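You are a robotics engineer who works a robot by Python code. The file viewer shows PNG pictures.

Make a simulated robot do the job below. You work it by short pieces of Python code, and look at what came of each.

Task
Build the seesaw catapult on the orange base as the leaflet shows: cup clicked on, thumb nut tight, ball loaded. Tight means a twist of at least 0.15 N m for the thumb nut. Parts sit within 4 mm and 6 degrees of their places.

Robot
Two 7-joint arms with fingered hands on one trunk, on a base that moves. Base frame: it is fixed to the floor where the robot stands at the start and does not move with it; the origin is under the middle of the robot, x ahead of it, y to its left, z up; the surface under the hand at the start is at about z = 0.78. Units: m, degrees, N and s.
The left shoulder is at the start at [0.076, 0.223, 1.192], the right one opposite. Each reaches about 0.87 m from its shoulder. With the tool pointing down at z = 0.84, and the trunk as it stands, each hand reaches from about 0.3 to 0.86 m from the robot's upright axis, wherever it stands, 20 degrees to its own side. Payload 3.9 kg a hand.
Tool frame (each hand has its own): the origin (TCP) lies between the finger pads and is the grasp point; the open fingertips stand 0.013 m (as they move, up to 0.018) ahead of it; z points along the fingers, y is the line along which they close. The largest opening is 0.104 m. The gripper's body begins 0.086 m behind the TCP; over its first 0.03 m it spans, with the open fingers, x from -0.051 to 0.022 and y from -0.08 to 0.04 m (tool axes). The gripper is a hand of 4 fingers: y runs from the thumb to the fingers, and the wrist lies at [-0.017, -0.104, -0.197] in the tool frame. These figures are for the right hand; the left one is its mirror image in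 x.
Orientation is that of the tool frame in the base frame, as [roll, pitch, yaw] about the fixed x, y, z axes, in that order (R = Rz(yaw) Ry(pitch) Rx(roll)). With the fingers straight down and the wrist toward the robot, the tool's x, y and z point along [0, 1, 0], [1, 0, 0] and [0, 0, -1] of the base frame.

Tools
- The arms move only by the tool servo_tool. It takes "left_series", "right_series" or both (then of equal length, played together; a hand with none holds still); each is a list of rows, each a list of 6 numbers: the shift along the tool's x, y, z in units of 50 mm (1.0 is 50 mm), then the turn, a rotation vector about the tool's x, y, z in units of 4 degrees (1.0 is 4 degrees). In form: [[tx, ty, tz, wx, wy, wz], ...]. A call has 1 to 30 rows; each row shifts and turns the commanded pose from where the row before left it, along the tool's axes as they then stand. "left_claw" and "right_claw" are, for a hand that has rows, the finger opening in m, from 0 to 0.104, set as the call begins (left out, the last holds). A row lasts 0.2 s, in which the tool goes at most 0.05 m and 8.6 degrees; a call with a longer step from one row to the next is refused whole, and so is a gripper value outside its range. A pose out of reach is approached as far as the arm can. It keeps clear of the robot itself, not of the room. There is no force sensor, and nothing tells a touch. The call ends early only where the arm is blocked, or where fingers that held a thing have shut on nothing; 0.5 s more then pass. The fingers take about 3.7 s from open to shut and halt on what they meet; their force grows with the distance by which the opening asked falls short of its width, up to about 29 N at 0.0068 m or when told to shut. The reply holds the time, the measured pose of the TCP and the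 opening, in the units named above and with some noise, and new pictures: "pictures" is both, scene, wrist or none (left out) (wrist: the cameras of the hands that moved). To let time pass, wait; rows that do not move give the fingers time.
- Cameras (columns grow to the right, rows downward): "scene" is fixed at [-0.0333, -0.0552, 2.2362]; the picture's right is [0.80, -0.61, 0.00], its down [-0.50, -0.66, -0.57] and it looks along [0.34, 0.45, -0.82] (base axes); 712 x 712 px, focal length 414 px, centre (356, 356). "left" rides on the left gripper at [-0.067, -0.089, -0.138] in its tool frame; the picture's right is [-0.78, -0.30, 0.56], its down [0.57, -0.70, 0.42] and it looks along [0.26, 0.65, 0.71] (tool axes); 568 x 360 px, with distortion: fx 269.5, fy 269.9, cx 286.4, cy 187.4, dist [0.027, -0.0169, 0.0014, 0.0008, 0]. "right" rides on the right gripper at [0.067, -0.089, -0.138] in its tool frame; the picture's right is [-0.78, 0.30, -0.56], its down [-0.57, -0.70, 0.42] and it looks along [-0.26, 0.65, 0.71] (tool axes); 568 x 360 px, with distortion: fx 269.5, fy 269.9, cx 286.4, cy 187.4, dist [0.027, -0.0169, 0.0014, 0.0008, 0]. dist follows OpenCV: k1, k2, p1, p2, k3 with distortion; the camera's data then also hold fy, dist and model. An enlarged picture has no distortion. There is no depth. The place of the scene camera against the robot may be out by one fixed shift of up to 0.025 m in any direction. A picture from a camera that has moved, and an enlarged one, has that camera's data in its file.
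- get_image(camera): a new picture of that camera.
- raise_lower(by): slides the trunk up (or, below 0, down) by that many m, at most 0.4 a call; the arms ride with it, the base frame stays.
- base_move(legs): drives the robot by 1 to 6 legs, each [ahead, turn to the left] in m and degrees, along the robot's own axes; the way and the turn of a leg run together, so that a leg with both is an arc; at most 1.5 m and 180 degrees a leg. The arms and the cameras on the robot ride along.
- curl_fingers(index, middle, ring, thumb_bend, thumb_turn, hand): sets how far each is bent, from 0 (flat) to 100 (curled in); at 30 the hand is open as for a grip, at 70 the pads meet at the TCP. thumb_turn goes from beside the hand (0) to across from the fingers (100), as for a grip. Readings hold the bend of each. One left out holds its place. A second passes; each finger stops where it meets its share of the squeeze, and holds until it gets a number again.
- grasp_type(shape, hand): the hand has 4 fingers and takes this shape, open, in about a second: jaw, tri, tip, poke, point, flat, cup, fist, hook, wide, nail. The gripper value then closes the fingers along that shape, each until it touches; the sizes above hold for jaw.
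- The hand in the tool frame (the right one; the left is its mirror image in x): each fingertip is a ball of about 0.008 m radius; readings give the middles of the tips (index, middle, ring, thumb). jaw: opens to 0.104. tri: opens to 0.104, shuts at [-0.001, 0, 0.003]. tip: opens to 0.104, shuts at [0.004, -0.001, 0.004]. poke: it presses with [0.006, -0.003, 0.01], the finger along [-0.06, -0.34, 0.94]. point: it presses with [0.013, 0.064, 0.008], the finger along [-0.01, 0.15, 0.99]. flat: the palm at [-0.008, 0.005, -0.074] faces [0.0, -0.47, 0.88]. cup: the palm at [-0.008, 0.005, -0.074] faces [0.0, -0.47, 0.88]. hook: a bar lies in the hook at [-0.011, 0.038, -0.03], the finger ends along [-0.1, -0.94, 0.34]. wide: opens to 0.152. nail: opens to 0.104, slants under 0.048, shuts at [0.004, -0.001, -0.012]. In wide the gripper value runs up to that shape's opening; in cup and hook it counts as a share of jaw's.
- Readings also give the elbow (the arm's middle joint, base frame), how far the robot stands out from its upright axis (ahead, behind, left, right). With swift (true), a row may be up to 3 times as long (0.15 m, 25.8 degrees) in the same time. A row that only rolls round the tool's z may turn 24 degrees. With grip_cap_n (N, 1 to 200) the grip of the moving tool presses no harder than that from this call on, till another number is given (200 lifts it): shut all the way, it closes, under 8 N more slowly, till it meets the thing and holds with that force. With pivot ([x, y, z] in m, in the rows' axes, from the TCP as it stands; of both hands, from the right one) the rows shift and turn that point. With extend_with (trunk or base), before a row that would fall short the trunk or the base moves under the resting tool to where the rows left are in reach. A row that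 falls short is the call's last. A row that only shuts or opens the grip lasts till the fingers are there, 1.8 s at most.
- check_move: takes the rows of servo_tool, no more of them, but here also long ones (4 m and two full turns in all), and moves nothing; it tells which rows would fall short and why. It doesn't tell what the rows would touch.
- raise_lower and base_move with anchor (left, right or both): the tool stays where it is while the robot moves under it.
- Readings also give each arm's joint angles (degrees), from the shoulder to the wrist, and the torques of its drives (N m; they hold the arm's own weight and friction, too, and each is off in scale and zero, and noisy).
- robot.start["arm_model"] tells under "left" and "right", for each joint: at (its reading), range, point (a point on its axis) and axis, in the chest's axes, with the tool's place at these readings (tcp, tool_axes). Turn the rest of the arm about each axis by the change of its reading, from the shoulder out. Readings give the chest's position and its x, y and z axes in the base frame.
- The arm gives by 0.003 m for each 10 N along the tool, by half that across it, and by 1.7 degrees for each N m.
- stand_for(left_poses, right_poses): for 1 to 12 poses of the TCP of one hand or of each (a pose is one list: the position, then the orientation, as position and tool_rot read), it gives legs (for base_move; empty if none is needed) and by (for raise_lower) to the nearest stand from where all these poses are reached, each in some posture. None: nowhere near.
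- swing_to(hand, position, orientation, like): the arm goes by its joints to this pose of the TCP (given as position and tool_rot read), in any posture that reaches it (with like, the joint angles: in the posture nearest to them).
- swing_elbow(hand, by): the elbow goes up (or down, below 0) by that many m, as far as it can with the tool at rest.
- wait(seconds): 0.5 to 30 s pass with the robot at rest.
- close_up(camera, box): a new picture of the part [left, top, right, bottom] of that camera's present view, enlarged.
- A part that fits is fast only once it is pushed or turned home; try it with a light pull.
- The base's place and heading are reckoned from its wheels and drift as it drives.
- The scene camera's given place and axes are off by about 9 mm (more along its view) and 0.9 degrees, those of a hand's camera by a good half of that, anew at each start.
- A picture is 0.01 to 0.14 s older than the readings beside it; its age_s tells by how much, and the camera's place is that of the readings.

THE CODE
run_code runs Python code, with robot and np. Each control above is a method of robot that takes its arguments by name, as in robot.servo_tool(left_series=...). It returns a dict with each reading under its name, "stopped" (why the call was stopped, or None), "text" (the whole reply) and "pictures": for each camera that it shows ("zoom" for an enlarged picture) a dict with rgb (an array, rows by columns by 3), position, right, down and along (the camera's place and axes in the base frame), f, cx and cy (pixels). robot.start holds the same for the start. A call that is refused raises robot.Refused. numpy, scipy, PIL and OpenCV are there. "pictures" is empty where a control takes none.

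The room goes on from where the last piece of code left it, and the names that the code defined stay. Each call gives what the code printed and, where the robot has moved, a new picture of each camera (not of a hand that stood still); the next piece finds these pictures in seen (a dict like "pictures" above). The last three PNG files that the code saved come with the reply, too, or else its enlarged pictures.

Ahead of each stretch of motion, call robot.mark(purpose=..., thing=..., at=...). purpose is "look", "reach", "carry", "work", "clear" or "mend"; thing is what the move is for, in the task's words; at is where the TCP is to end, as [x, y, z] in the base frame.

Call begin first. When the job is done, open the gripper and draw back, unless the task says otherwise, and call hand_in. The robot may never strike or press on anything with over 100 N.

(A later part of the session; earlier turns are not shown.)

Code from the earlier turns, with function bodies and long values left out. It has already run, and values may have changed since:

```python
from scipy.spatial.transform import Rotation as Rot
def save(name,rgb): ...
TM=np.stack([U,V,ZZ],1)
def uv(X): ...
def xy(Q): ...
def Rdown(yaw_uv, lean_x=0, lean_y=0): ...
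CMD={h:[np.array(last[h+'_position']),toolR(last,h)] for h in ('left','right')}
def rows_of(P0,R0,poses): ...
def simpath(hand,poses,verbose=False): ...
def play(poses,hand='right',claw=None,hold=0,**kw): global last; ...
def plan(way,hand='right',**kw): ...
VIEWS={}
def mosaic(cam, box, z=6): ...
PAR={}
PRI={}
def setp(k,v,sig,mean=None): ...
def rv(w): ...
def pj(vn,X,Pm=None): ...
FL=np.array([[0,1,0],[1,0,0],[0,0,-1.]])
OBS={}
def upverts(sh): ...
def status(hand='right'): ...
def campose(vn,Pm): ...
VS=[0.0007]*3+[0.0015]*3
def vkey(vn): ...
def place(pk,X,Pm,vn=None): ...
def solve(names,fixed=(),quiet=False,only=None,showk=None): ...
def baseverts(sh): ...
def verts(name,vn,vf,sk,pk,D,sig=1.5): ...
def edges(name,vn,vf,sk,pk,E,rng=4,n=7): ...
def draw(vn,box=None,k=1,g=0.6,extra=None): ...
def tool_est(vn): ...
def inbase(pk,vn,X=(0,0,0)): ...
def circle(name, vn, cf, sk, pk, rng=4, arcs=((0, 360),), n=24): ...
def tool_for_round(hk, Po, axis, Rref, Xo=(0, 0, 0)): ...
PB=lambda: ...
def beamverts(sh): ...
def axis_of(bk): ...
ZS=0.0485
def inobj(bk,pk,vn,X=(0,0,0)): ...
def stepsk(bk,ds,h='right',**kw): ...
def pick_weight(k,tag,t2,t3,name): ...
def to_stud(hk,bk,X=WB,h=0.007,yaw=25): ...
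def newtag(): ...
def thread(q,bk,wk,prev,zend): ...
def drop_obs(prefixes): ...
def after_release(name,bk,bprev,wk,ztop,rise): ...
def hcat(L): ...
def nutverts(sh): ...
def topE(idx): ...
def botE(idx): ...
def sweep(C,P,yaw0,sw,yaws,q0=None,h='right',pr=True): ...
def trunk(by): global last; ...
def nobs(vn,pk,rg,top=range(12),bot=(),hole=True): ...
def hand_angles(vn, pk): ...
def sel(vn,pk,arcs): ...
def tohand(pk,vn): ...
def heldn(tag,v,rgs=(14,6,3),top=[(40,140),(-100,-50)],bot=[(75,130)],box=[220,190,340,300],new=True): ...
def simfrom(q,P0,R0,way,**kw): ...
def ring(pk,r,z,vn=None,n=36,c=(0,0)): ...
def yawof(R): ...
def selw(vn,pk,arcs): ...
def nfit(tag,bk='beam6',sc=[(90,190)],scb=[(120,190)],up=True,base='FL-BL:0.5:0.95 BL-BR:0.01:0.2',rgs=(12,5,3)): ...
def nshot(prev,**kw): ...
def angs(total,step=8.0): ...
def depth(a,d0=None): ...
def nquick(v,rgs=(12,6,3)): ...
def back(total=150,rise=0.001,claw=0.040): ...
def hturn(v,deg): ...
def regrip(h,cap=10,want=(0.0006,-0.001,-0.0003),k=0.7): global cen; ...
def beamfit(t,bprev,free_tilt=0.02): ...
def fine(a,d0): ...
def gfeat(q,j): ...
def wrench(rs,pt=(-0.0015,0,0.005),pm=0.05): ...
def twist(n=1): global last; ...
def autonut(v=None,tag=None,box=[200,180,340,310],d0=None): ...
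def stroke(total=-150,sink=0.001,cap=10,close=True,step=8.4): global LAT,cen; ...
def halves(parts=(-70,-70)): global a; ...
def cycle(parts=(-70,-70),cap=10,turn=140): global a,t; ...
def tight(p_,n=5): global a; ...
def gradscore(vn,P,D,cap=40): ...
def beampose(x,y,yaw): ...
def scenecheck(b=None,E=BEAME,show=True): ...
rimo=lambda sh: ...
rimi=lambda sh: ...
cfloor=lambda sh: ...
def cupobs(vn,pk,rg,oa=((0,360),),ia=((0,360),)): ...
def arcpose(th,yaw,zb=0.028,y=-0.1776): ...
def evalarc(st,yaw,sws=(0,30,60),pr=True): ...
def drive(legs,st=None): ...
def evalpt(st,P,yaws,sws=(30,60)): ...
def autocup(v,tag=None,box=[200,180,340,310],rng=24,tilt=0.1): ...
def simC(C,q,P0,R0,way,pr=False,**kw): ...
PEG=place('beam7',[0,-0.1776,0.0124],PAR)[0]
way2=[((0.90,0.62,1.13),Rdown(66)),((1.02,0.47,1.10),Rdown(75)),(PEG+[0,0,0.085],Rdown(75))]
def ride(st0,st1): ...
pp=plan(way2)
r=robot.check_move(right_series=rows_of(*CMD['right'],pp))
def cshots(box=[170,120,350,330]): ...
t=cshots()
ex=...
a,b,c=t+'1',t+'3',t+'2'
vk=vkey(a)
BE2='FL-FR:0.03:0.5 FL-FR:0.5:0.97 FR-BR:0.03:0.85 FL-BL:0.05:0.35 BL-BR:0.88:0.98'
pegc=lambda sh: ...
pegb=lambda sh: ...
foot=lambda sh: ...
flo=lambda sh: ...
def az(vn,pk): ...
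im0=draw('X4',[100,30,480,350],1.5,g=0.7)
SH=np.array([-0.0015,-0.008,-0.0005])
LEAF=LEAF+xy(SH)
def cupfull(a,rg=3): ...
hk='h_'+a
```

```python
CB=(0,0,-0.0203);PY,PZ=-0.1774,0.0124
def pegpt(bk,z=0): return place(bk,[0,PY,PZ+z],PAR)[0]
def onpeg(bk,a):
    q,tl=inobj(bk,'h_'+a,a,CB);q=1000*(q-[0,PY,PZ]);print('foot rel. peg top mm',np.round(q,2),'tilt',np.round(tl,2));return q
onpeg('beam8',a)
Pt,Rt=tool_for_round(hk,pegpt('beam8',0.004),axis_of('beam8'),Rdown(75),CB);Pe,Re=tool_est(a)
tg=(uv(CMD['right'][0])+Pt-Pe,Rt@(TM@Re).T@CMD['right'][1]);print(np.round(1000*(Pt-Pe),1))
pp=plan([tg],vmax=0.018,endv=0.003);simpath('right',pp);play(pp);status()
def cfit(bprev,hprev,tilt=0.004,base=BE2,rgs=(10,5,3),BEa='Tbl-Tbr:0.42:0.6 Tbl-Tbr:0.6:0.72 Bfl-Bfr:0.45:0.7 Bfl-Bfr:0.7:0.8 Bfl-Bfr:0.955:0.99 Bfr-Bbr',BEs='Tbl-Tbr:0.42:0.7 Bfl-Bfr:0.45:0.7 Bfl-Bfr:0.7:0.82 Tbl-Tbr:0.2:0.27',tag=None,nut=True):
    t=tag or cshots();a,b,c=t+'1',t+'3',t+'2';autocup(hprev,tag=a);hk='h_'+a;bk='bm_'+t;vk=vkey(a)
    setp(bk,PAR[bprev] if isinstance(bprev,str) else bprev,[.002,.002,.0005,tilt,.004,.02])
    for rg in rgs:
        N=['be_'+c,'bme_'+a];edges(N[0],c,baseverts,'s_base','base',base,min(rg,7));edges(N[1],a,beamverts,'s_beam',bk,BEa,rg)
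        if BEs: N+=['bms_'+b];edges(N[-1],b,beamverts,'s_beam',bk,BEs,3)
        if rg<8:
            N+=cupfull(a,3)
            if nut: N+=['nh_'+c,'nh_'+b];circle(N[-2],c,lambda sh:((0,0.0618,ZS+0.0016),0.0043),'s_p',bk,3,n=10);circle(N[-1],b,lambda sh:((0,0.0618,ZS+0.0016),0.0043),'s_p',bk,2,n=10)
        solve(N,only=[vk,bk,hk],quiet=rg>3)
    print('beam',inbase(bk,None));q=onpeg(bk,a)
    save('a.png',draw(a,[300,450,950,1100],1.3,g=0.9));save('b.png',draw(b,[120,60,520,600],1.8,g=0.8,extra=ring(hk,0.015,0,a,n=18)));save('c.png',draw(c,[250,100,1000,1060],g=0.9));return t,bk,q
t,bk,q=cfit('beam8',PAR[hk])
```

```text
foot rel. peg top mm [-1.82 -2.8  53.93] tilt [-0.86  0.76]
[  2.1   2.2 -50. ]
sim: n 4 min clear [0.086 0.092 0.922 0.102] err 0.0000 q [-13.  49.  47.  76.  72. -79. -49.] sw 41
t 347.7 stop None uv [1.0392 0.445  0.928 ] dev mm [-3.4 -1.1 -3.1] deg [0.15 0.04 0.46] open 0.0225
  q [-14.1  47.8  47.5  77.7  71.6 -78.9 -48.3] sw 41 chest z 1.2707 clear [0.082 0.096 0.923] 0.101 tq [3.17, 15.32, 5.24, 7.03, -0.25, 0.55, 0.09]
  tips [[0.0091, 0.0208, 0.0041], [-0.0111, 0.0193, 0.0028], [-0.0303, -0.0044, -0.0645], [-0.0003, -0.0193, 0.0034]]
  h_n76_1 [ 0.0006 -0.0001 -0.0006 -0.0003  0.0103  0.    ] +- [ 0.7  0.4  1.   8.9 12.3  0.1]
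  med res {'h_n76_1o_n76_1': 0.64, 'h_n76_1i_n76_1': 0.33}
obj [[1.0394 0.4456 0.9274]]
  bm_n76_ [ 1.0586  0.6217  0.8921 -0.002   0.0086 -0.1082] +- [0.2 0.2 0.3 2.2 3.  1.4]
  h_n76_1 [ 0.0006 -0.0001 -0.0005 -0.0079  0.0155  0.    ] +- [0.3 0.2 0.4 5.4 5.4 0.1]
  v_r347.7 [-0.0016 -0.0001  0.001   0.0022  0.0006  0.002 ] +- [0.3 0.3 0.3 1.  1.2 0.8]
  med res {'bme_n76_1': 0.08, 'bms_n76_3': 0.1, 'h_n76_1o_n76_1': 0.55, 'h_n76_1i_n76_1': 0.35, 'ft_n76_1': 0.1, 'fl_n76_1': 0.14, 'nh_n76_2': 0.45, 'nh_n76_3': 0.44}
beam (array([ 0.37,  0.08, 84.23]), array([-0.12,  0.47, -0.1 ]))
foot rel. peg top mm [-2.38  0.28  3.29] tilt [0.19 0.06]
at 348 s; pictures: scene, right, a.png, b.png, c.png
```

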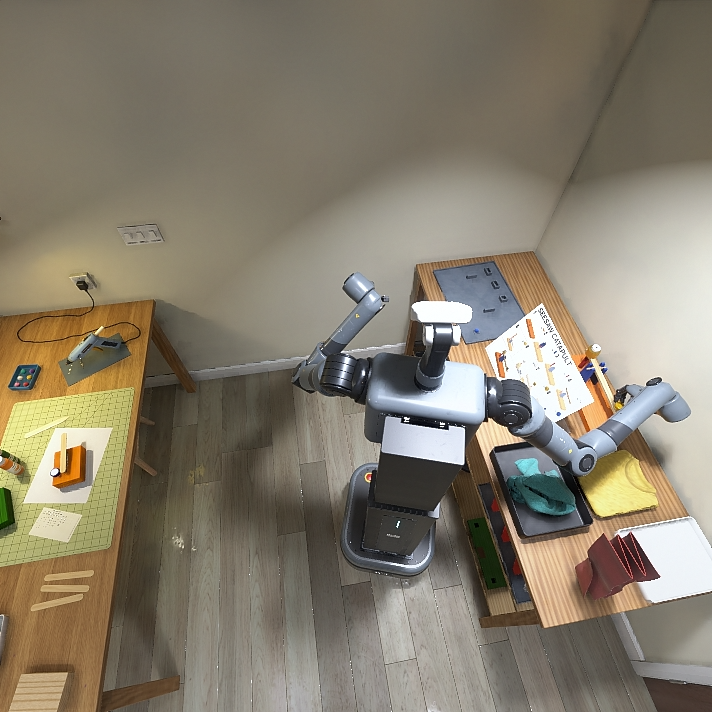

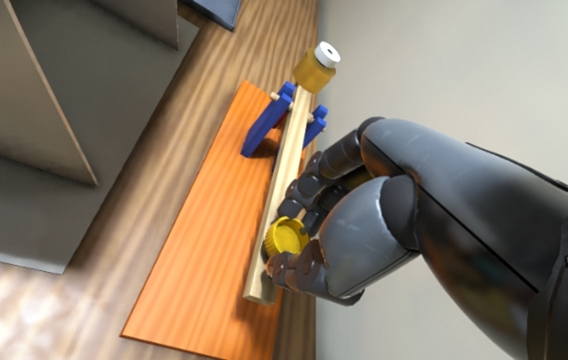

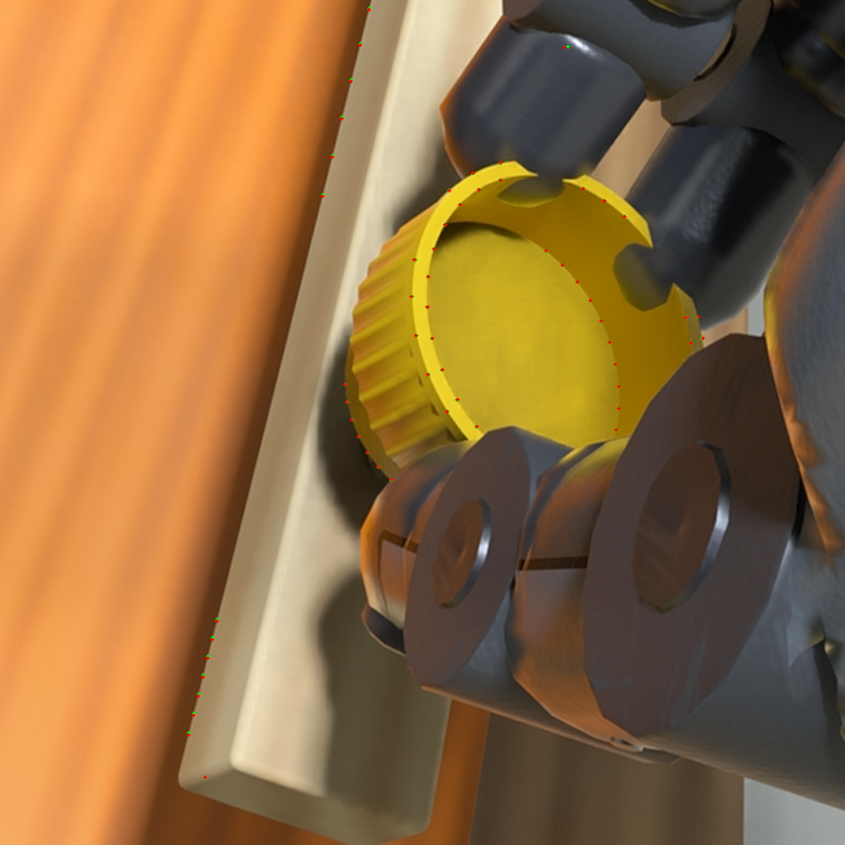

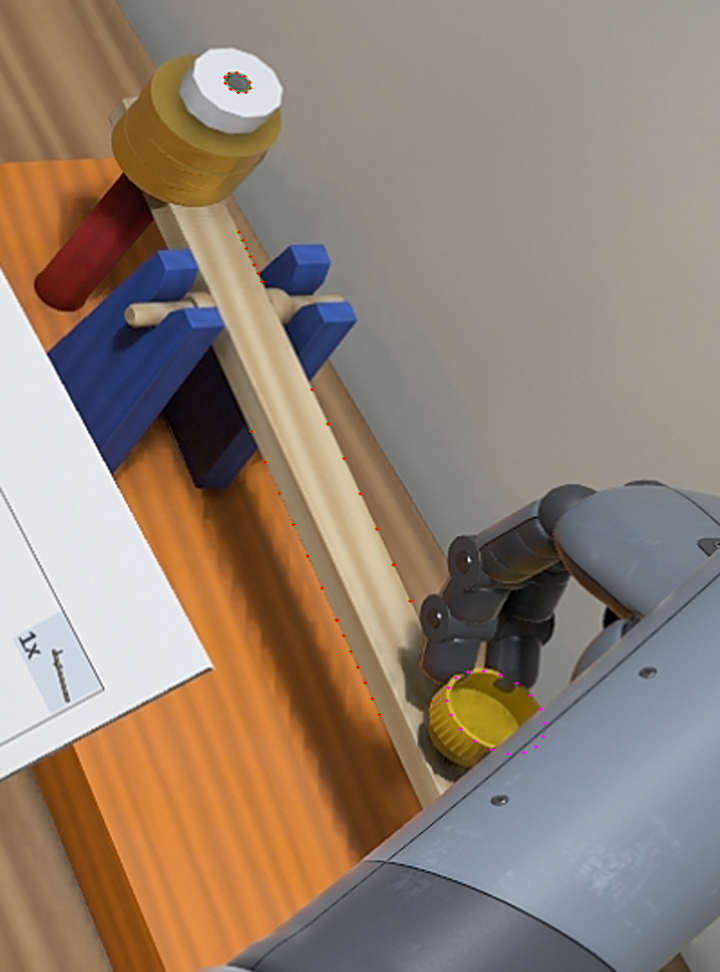

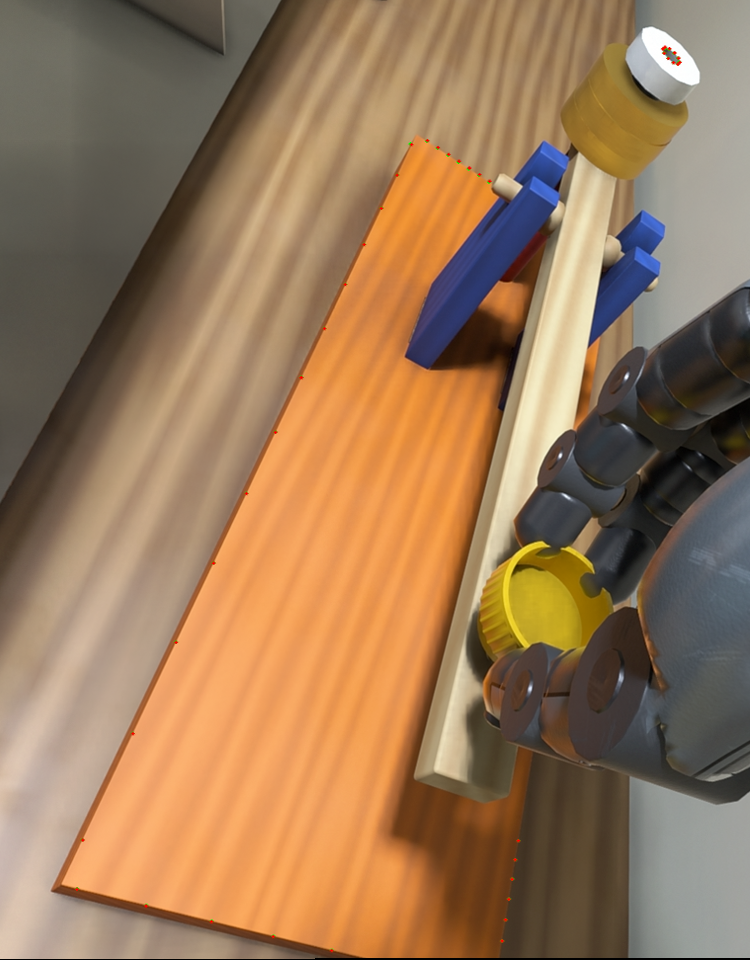

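```python
BEA='Tbl-Tbr:0.42:0.55 Tbl-Tbr:0.55:0.66 Tbl-Tbr:0.968:0.99 Bfl-Bfr:0.45:0.7 Bfl-Bfr:0.7:0.9 Bfl-Bfr:0.9:0.99 Bfr-Bbr Tfr-Tbr'
def cfix(t,bk='beam8',rgs=(10,5,3)):
    a,b,c=t+'1',t+'3',t+'2';hk='h_'+a;vk=vkey(a)
    for k in ('bms_'+b,'nh_'+b): OBS.pop(k,None)
    for rg in rgs:
        N=['be_'+c,'bme_'+a,'uN_'+a,'nh_'+c];edges(N[0],c,baseverts,'s_base','base',BE2,min(rg,5));edges(N[1],a,beamverts,'s_beam',bk,BEA,rg);edges(N[2],a,upverts,'s_up','upN','Bfr-Bbr',rg)
        circle(N[3],c,lambda sh:((0,0.0618,ZS+0.0016),0.0043),'s_p',bk,3,n=10)
        N+=cupfull(a,3);solve(N,only=[vk,hk],quiet=rg>3)
    q=onpeg(bk,a);ex=place(bk,np.array([beamverts(PAR['s_beam'])[k] for k in ('Tfr','Tbr','Bfr','Bbr')]),PAR)
    save('a.png',draw(a,[300,450,950,1180],1.3,g=0.9,extra=ex));save('b.png',draw(b,[320,390,460,530],6,g=0.8,extra=np.vstack([ring(hk,0.0143,0,a,n=18),ring(hk,0.01,-0.0203,a,n=18)])));return q
q=cfix(t)
a0='n75_1';ex=place('beam8',np.array([beamverts(PAR['s_beam'])[k] for k in ('Tfr','Tbr','Bfr','Bbr')]),PAR);save('c.png',draw(a0,[250,800,550,1150],2,g=1.0,extra=ex))
```

```text
h_n76_1 [ 0.0006 -0.0001 -0.0005 -0.0079  0.0155  0.    ] +- [0.3 0.2 0.4 5.4 5.4 0.1]
  v_r347.7 [-0.0014  0.0007  0.0008  0.0021  0.0006  0.0026] +- [0.2 0.1 0.3 0.8 1.  0.6]
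  med res {'be_n76_2': 0.08, 'bme_n76_1': 0.13, 'uN_n76_1': 0.17, 'nh_n76_2': 0.62, 'h_n76_1o_n76_1': 0.55, 'h_n76_1i_n76_1': 0.35, 'ft_n76_1': 0.1, 'fl_n76_1': 0.14}
foot rel. peg top mm [-2.16  1.97  2.78] tilt [0.31 0.12]
at 348 s; pictures: a.png, b.png, c.png
```

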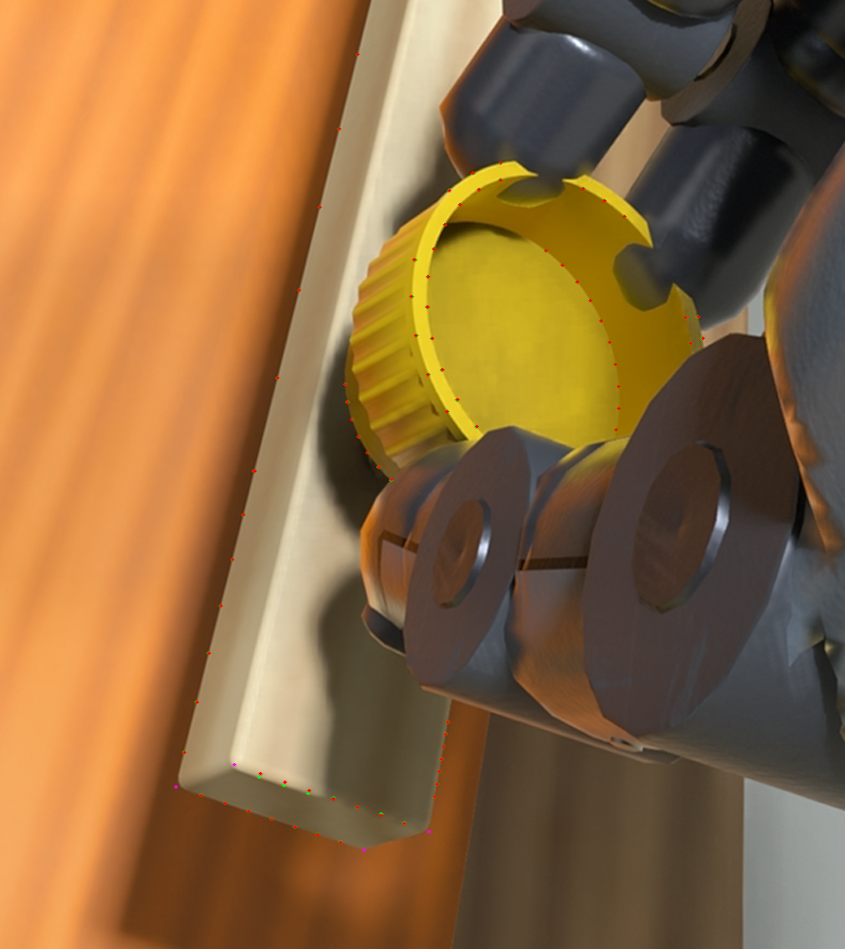

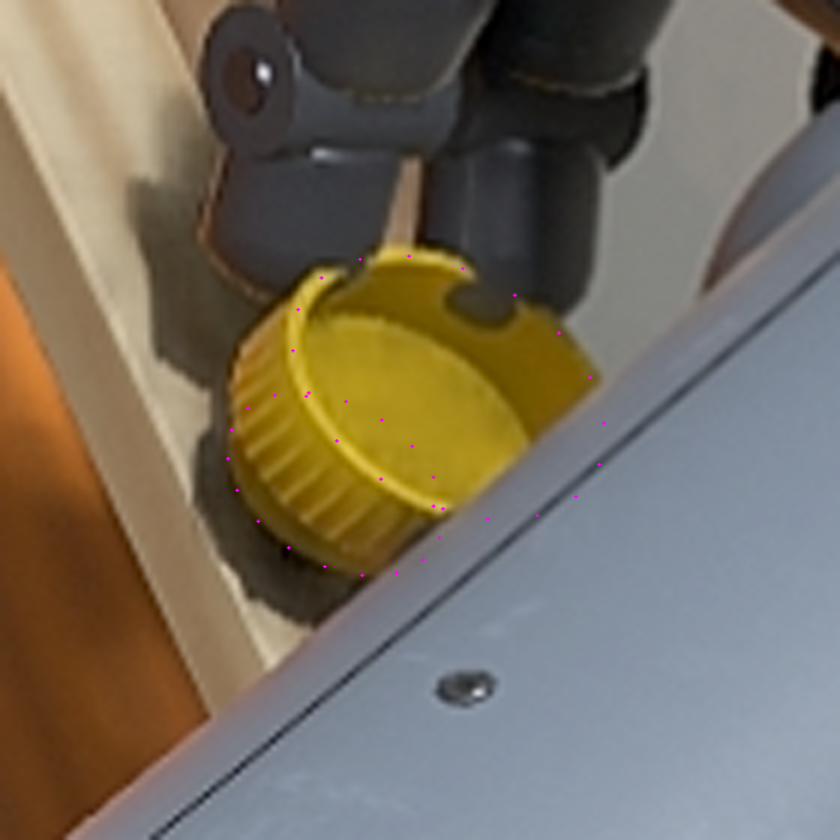

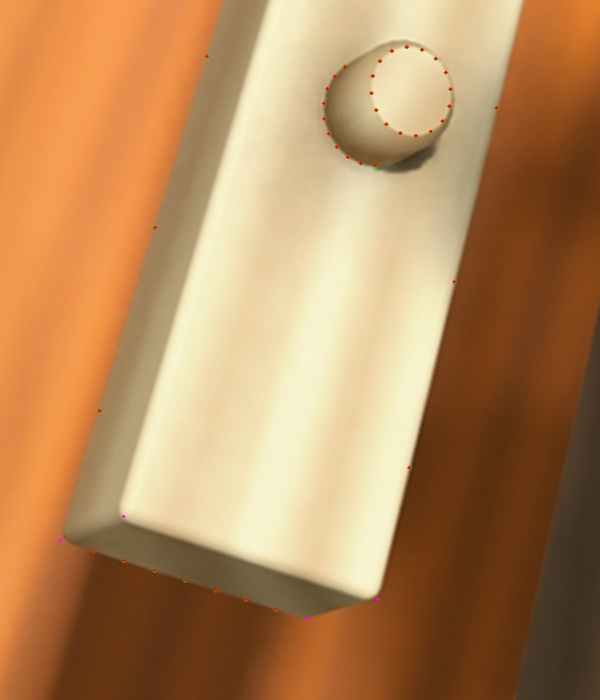

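```python
stepsk('beam8',[(-q[0]*k,-q[1]*k,-(q[2]-1.2)*k*k) for k in (0.6,1)]);hp=PAR['h_'+t+'1']
t=cshots();autocup(hp,tag=t+'1');q=cfix(t);status()
if np.hypot(q[0],q[1])<1.2:
    stepsk('beam8',[(-0.8*q[0],-0.8*q[1],-z) for z in np.linspace(0,q[2]+2.0,4)[1:]]);hp=PAR['h_'+t+'1']
    t,bk,q=cfit('beam8',hp,tilt=0.02,BEa=BEA);status();twist(1)
```

```text
h_n77_1 [ 0.0008 -0.0002 -0.0009 -0.0023  0.0072  0.    ] +- [ 0.9  0.5  1.2 10.3 12.8  0.1]
  med res {'h_n77_1o_n77_1': 0.66, 'h_n77_1i_n77_1': 0.34}
obj [[1.04   0.443  0.9267]]
  h_n77_1 [ 0.0006 -0.0001 -0.0005 -0.0076  0.0153  0.    ] +- [0.3 0.2 0.4 5.4 5.4 0.1]
  v_r348.4 [ 0.0001  0.0009 -0.0004  0.0006 -0.0005  0.0005] +- [0.2 0.1 0.3 0.8 1.  0.6]
  med res {'be_n77_2': 0.31, 'bme_n77_1': 0.26, 'uN_n77_1': 0.31, 'nh_n77_2': 0.52, 'h_n77_1o_n77_1': 0.57, 'h_n77_1i_n77_1': 0.34, 'ft_n77_1': 0.08, 'fl_n77_1': 0.15}
foot rel. peg top mm [ 0.45 -0.8   1.15] tilt [0.21 0.16]
t 348.4 stop None uv [1.0396 0.4423 0.9275] dev mm [-4.9 -1.6 -1.9] deg [0.12 0.01 0.32] open 0.0225
  q [-13.9  48.1  47.5  76.6  71.7 -78.8 -49.2] sw 41 chest z 1.2707 clear [0.085 0.094 0.926] 0.102 tq [3.99, 16.68, 5.51, 6.48, -0.09, 0.5, 0.13]
  tips [[0.0091, 0.0208, 0.0041], [-0.0111, 0.0193, 0.0028], [-0.0303, -0.0044, -0.0645], [-0.0003, -0.0193, 0.0034]]
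  h_n78_1 [ 0.0009 -0.0003 -0.0008  0.0066  0.0115  0.    ] +- [ 0.7  0.4  1.   9.  11.4  0.1]
  med res {'h_n78_1o_n78_1': 0.65, 'h_n78_1i_n78_1': 0.25}
obj [[1.0412 0.445  0.9239]]
  bm_n78_ [ 1.058   0.6211  0.8925  0.0033  0.0071 -0.1046] +- [0.2 0.2 0.2 2.1 3.  1.4]
  h_n78_1 [ 0.0006 -0.0001 -0.0004  0.0061  0.0179  0.    ] +- [0.3 0.2 0.4 5.3 5.4 0.1]
  v_r349.4 [ 0.0003  0.     -0.0001 -0.0001 -0.0011  0.0005] +- [0.3 0.3 0.3 0.9 1.1 0.8]
  med res {'bme_n78_1': 0.24, 'bms_n78_3': 0.1, 'h_n78_1o_n78_1': 0.59, 'h_n78_1i_n78_1': 0.33, 'ft_n78_1': 0.1, 'fl_n78_1': 0.15, 'nh_n78_2': 0.43, 'nh_n78_3': 0.36}
beam (array([-0.12, -0.63, 84.64]), array([0.19, 0.4 , 0.1 ]))
foot rel. peg top mm [ 1.19  0.2  -0.33] tilt [0.99 0.45]
t 349.4 stop None uv [1.0407 0.4441 0.9247] dev mm [-3.5 -0.5 -1.6] deg [0.11 0.08 0.38] open 0.0225
  q [-13.5  48.2  47.1  75.8  71.7 -78.4 -49.5] sw 41 chest z 1.2707 clear [0.085 0.092 0.925] 0.100 tq [3.52, 15.14, 5.06, 6.6, -0.23, 0.46, 0.12]
  tips [[0.0091, 0.0208, 0.0041], [-0.0111, 0.0193, 0.0028], [-0.0303, -0.0044, -0.0645], [-0.0003, -0.0193, 0.0034]]
force [ 0.4  0.  -1.8] twist cw -0.029 (n=1) [-0.99 -0.3  -0.81 -0.31 -0.07  0.   -0.05]
at 349 s; pictures: scene, right, a.png, b.png, c.png
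```

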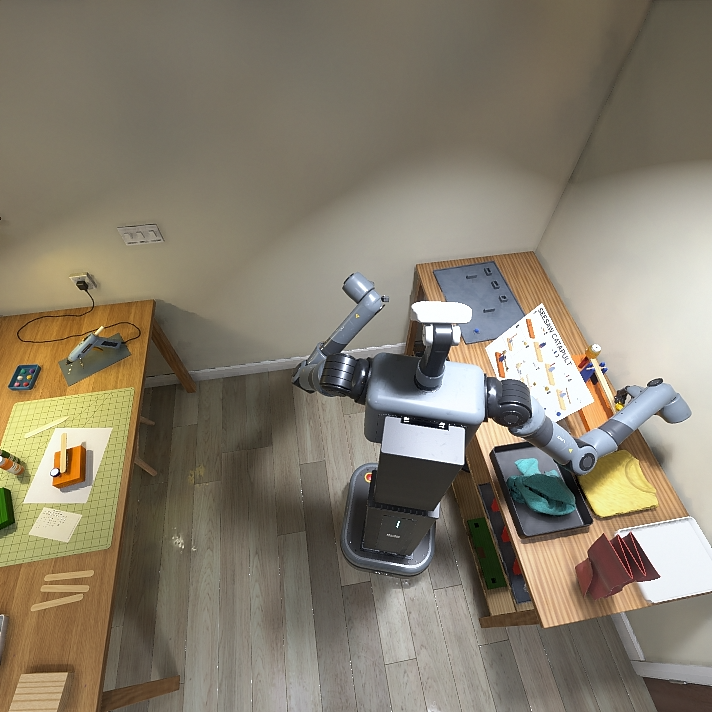

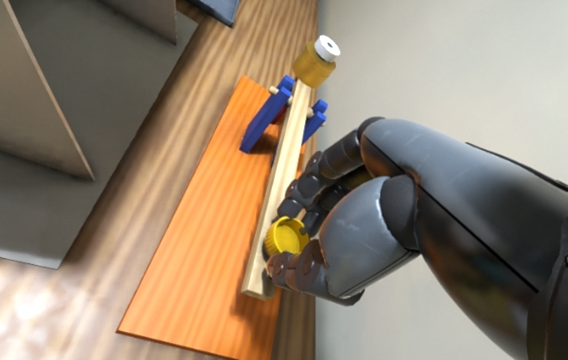

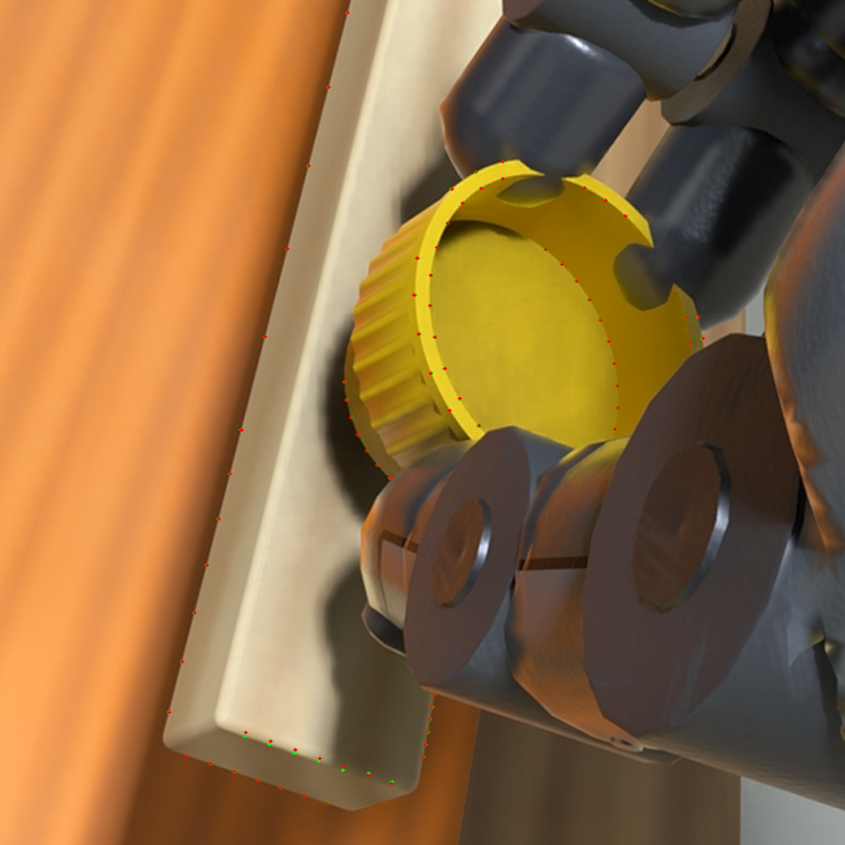

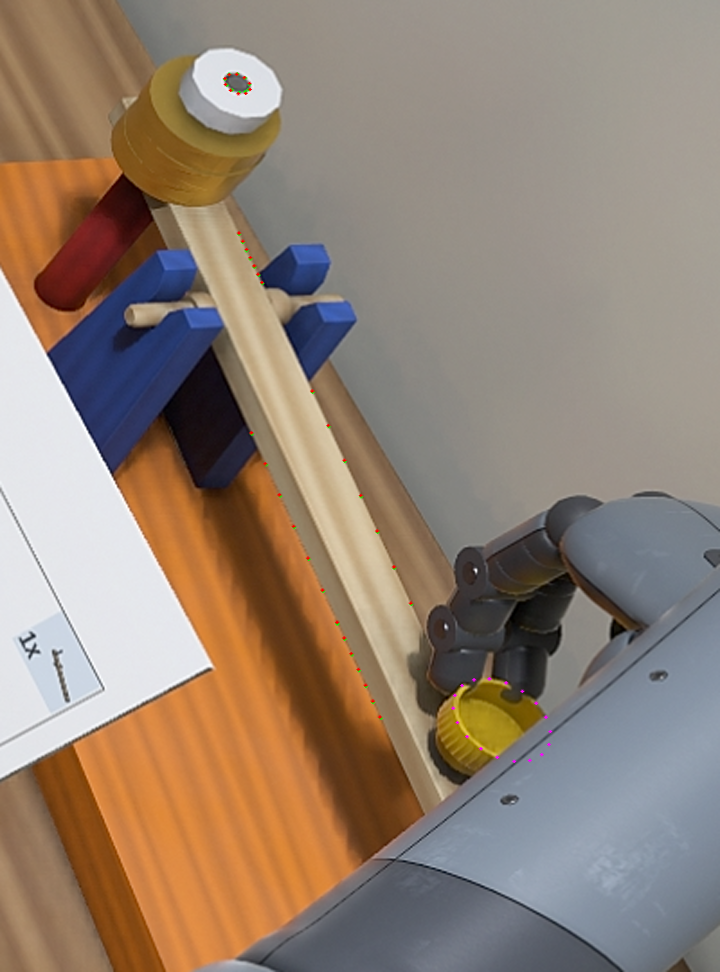

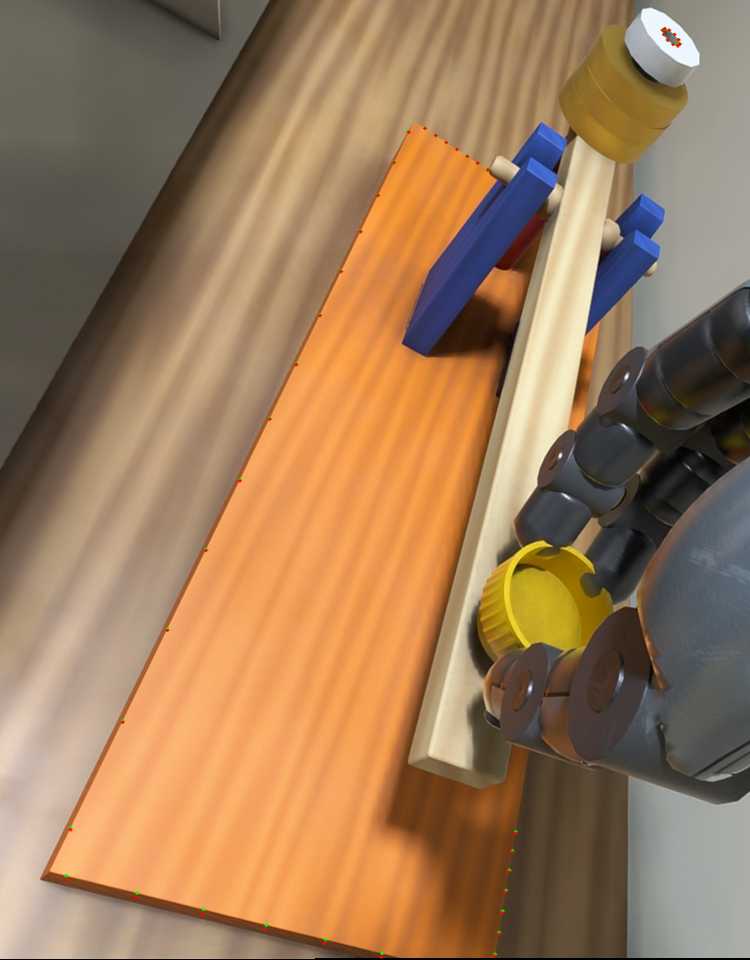

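```python
stepsk('beam8',[(-1.1,-0.2,0),(-1.1,-0.2,-1),(-1.1,-0.2,-2)]);hp=PAR['h_'+t+'1']
t,bk,q=cfit(bk,hp,tilt=0.02,BEa=BEA);status();twist(1)
```

```text
h_n79_1 [ 0.0004 -0.     -0.0001  0.009   0.0138  0.    ] +- [ 0.7  0.4  1.   8.6 12.   0.1]
  med res {'h_n79_1o_n79_1': 0.63, 'h_n79_1i_n79_1': 0.28}
obj [[1.0391 0.4441 0.9234]]
  bm_n79_ [ 1.0581  0.6223  0.8919  0.0367  0.008  -0.0928] +- [0.3 0.2 0.3 3.  3.1 1.8]
  h_n79_1 [ 0.0006 -0.0001 -0.0004 -0.001   0.0177  0.    ] +- [0.3 0.2 0.4 5.3 5.4 0.1]
  v_r350.1 [-0.0002 -0.0002 -0.0003  0.0011  0.0003 -0.0005] +- [0.4 0.3 0.3 0.9 1.2 0.9]
  med res {'bme_n79_1': 1.13, 'bms_n79_3': 0.08, 'h_n79_1o_n79_1': 0.6, 'h_n79_1i_n79_1': 0.34, 'ft_n79_1': 0.1, 'fl_n79_1': 0.14, 'nh_n79_2': 0.69, 'nh_n79_3': 0.31}
beam (array([-0.22,  0.62, 84.01]), array([2.1 , 0.55, 0.78]))
foot rel. peg top mm [-2.93 -1.35  4.9 ] tilt [0.44 2.32]
t 350.1 stop None uv [1.039  0.4437 0.9236] dev mm [-4.1 -0.8 -0.7] deg [ 0.06 -0.01  0.42] open 0.0225
  q [-13.7  47.8  47.1  76.4  71.5 -78.3 -49.4] sw 41 chest z 1.2707 clear [0.082 0.094 0.924] 0.099 tq [3.29, 15.11, 4.97, 6.44, -0.12, 0.38, 0.11]
  tips [[0.0091, 0.0208, 0.0041], [-0.0111, 0.0193, 0.0028], [-0.0303, -0.0044, -0.0645], [-0.0003, -0.0193, 0.0034]]
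force [-0.   0.1 -1.9] twist cw -0.060 (n=1) [-1.2  -0.23 -0.92 -0.48  0.04 -0.08 -0.06]
at 350 s; pictures: scene, a.png, b.png, c.png
```

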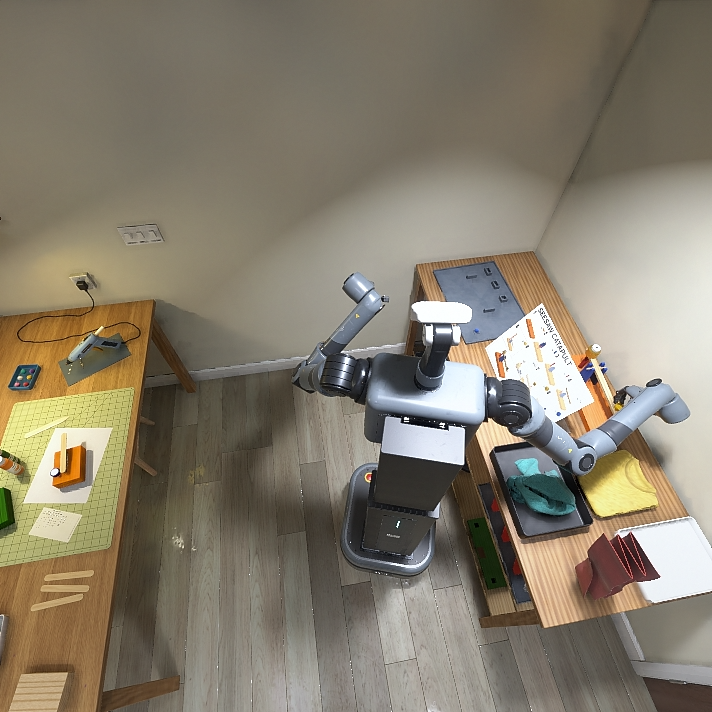

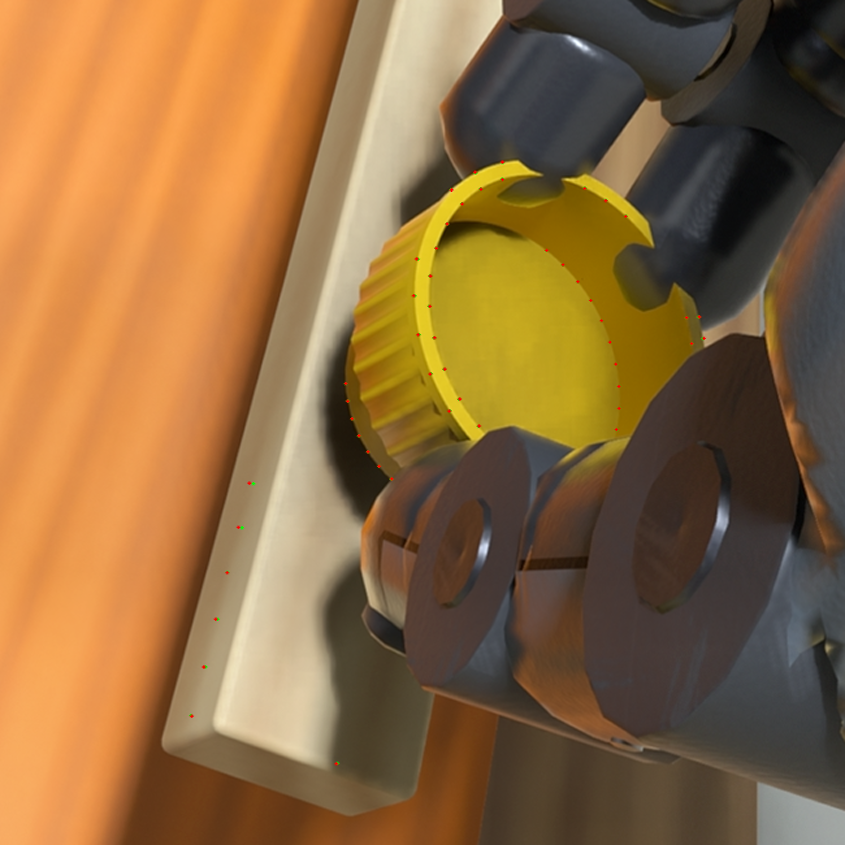

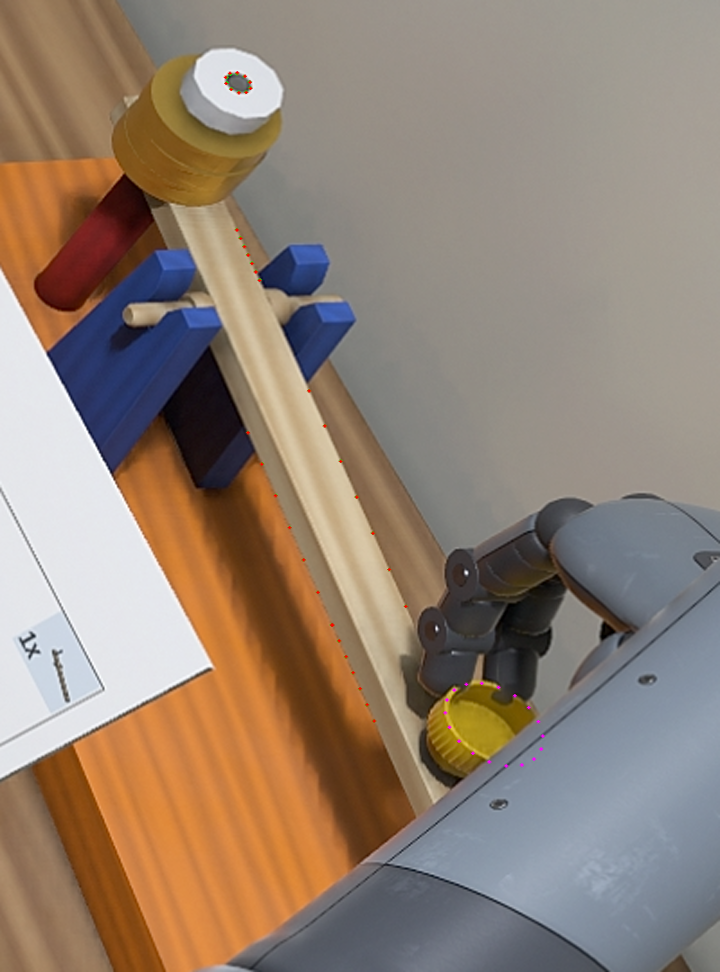

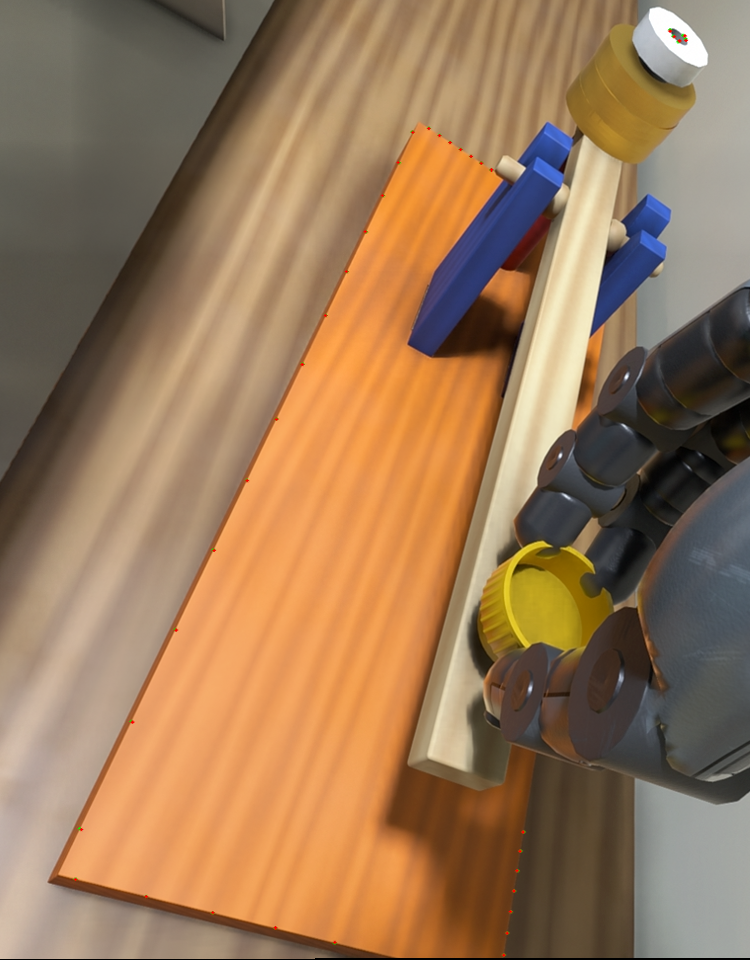

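```python
def rel_to_world(r,vn):
    t_,R=tool_est(vn);Rh=R@FL;return np.r_[t_+Rh@r[:3],Rot.from_matrix(Rh@rv(r[3:])).as_rotvec()]
def beam_through(Pp,bref='beam8'):
    # beam pose turned about the axle's middle so that the peg's top points at Pp
    c=PAR[bref];d0=pegpt(bref)-c[:3];d1=Pp-c[:3];w=np.cross(d0,d1);w*=np.arccos(np.clip(d0@d1/np.linalg.norm(d0)/np.linalg.norm(d1),-1,1))/max(np.linalg.norm(w),1e-12)
    return np.r_[Pp-rv(w)@d0,Rot.from_matrix(rv(w)@rv(c[3:])).as_rotvec()]
BES='Tbl-Tbr:0.42:0.68 Bfl-Bfr:0.45:0.7 Bfl-Bfr:0.7:0.82 Tbl-Tbr:0.2:0.27'
def cfit2(tp,tag=None,base=BE2,BEa=BEA,BEs=BES,nut=True,sc=True,dz=0,rgs=(12,6,3)):
    t=tag or cshots();a,b,c=t+'1',t+'3',t+'2';autocup(PAR['h_'+tp+'1'],tag=a);hk='h_'+a;bk='bm_'+t;vk=vkey(a)
    for rg in (7,3): edges('be_'+c,c,baseverts,'s_base','base',base,rg);solve(['be_'+c],only=[vk],quiet=True)
    PAR[bk]=rel_to_world(tohand('bm_'+tp,tp+'1'),a);v=beam_through(pegpt(bk,dz));setp(bk,v,[.002,.002,.0005,.03,.005,.03],mean=np.r_[PAR['beam8'][:3],v[3:]])
    for rg in rgs:
        N=['be_'+c,'bme_'+a];edges(N[1],a,beamverts,'s_beam',bk,BEa,rg)
        if BEs: N+=['bms_'+b];edges(N[-1],b,beamverts,'s_beam',bk,BEs,3)
        if rg<8:
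            N+=cupfull(a,3)
            if nut: N+=['nh_'+b];circle(N[-1],b,lambda sh:((0,0.0618,ZS+0.0016),0.0043),'s_p',bk,2,n=10)
            if sc and rg<4: N+=['cs_'+b,'cso_'+b];circle(N[-2],b,flo,'s_f',hk,2,arcs=((-75,10),),n=48);circle(N[-1],b,rimo,'s_c',hk,1.2,arcs=((70,160),),n=36)
        solve(N,only=[vk,bk,hk],quiet=rg>3)
    print('beam',inbase(bk,None));q=onpeg(bk,a);p=pj(b,pegpt(bk)[None])[0].astype(int)
    save('a.png',draw(a,[300,450,950,1130],1.3,g=0.9));save('b.png',draw(b,[120,60,520,620],1.8,g=0.8));save('c.png',draw(c,[100,0,1000,1060],0.9,g=0.9));return t,bk,q
t,bk,q=cfit2('n78_',tag='n79_')
_=cfit2('n79_',tag='n78_');t,bk,q=cfit2('n78_',tag='n79_')
```

```text
h_n79_1 [ 0.0004 -0.     -0.0001  0.009   0.0138  0.    ] +- [ 0.7  0.4  1.   8.6 12.   0.1]
  med res {'h_n79_1o_n79_1': 0.63, 'h_n79_1i_n79_1': 0.28}
obj [[1.0389 0.444  0.9232]]
  bm_n79_ [ 1.0573  0.6209  0.893   0.0172  0.0054 -0.109 ] +- [0.2 0.2 0.3 2.5 3.5 1.6]
  h_n79_1 [ 0.0005 -0.0001 -0.0002 -0.0007  0.0171  0.    ] +- [0.2 0.2 0.4 4.7 4.9 0.1]
  v_r350.1 [ 0.0001  0.0007 -0.0003 -0.0008  0.0001  0.0021] +- [0.3 0.2 0.3 0.8 1.1 0.8]
  med res {'bms_n79_3': 0.1, 'h_n79_1o_n79_1': 0.65, 'h_n79_1i_n79_1': 0.35, 'ft_n79_1': 0.12, 'fl_n79_1': 0.05, 'nh_n79_3': 0.41, 'cs_n79_3': 0.14, 'cso_n79_3': 0.07}
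beam (array([-0.88, -0.86, 85.16]), array([ 0.99,  0.34, -0.15]))
foot rel. peg top mm [0.75 0.58 0.21] tilt [0.62 1.3 ]
  h_n78_1 [ 0.0017 -0.0008 -0.0019  0.0031  0.0048 -0.    ] +- [ 0.7  0.4  1.   9.  12.4  0.1]
  med res {'h_n78_1o_n78_1': 0.55, 'h_n78_1i_n78_1': 0.29}
obj [[1.0422 0.4457 0.9228]]
  bm_n78_ [ 1.0577  0.621   0.893   0.0081  0.0073 -0.1014] +- [0.2 0.2 0.3 2.4 3.5 1.6]
  h_n78_1 [ 0.0006 -0.0001 -0.0003  0.0055  0.018   0.    ] +- [0.2 0.2 0.4 4.6 4.9 0.1]
  v_r349.4 [ 0.0004 -0.0002  0.     -0.0007 -0.0007  0.001 ] +- [0.3 0.2 0.3 0.9 1.1 0.8]
  med res {'bms_n78_3': 0.11, 'h_n78_1o_n78_1': 0.63, 'h_n78_1i_n78_1': 0.28, 'ft_n78_1': 0.13, 'fl_n78_1': 0.06, 'nh_n78_3': 0.32, 'cs_n78_3': 0.14, 'cso_n78_3': 0.1}
beam (array([-0.43, -0.77, 85.1 ]), array([0.47, 0.43, 0.28]))
foot rel. peg top mm [0.98 0.11 0.15] tilt [0.95 0.77]
  h_n79_1 [ 0.0004 -0.     -0.0001  0.009   0.0139 -0.    ] +- [ 0.7  0.4  1.   8.6 12.   0.1]
  med res {'h_n79_1o_n79_1': 0.63, 'h_n79_1i_n79_1': 0.28}
obj [[1.0391 0.4449 0.923 ]]
  bm_n79_ [ 1.0573  0.6209  0.893   0.0173  0.0053 -0.109 ] +- [0.2 0.2 0.3 2.5 3.5 1.6]
  h_n79_1 [ 0.0005 -0.0001 -0.0002 -0.0007  0.0171 -0.    ] +- [0.2 0.2 0.4 4.7 4.9 0.1]
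  v_r350.1 [ 0.0001  0.0007 -0.0003 -0.0008  0.0001  0.0021] +- [0.3 0.2 0.3 0.8 1.1 0.8]
  med res {'bms_n79_3': 0.1, 'h_n79_1o_n79_1': 0.65, 'h_n79_1i_n79_1': 0.35, 'ft_n79_1': 0.12, 'fl_n79_1': 0.05, 'nh_n79_3': 0.41, 'cs_n79_3': 0.14, 'cso_n79_3': 0.07}
beam (array([-0.88, -0.86, 85.16]), array([ 0.99,  0.34, -0.15]))
foot rel. peg top mm [0.75 0.58 0.21] tilt [0.62 1.3 ]
at 350 s; pictures: a.png, b.png, c.png
```

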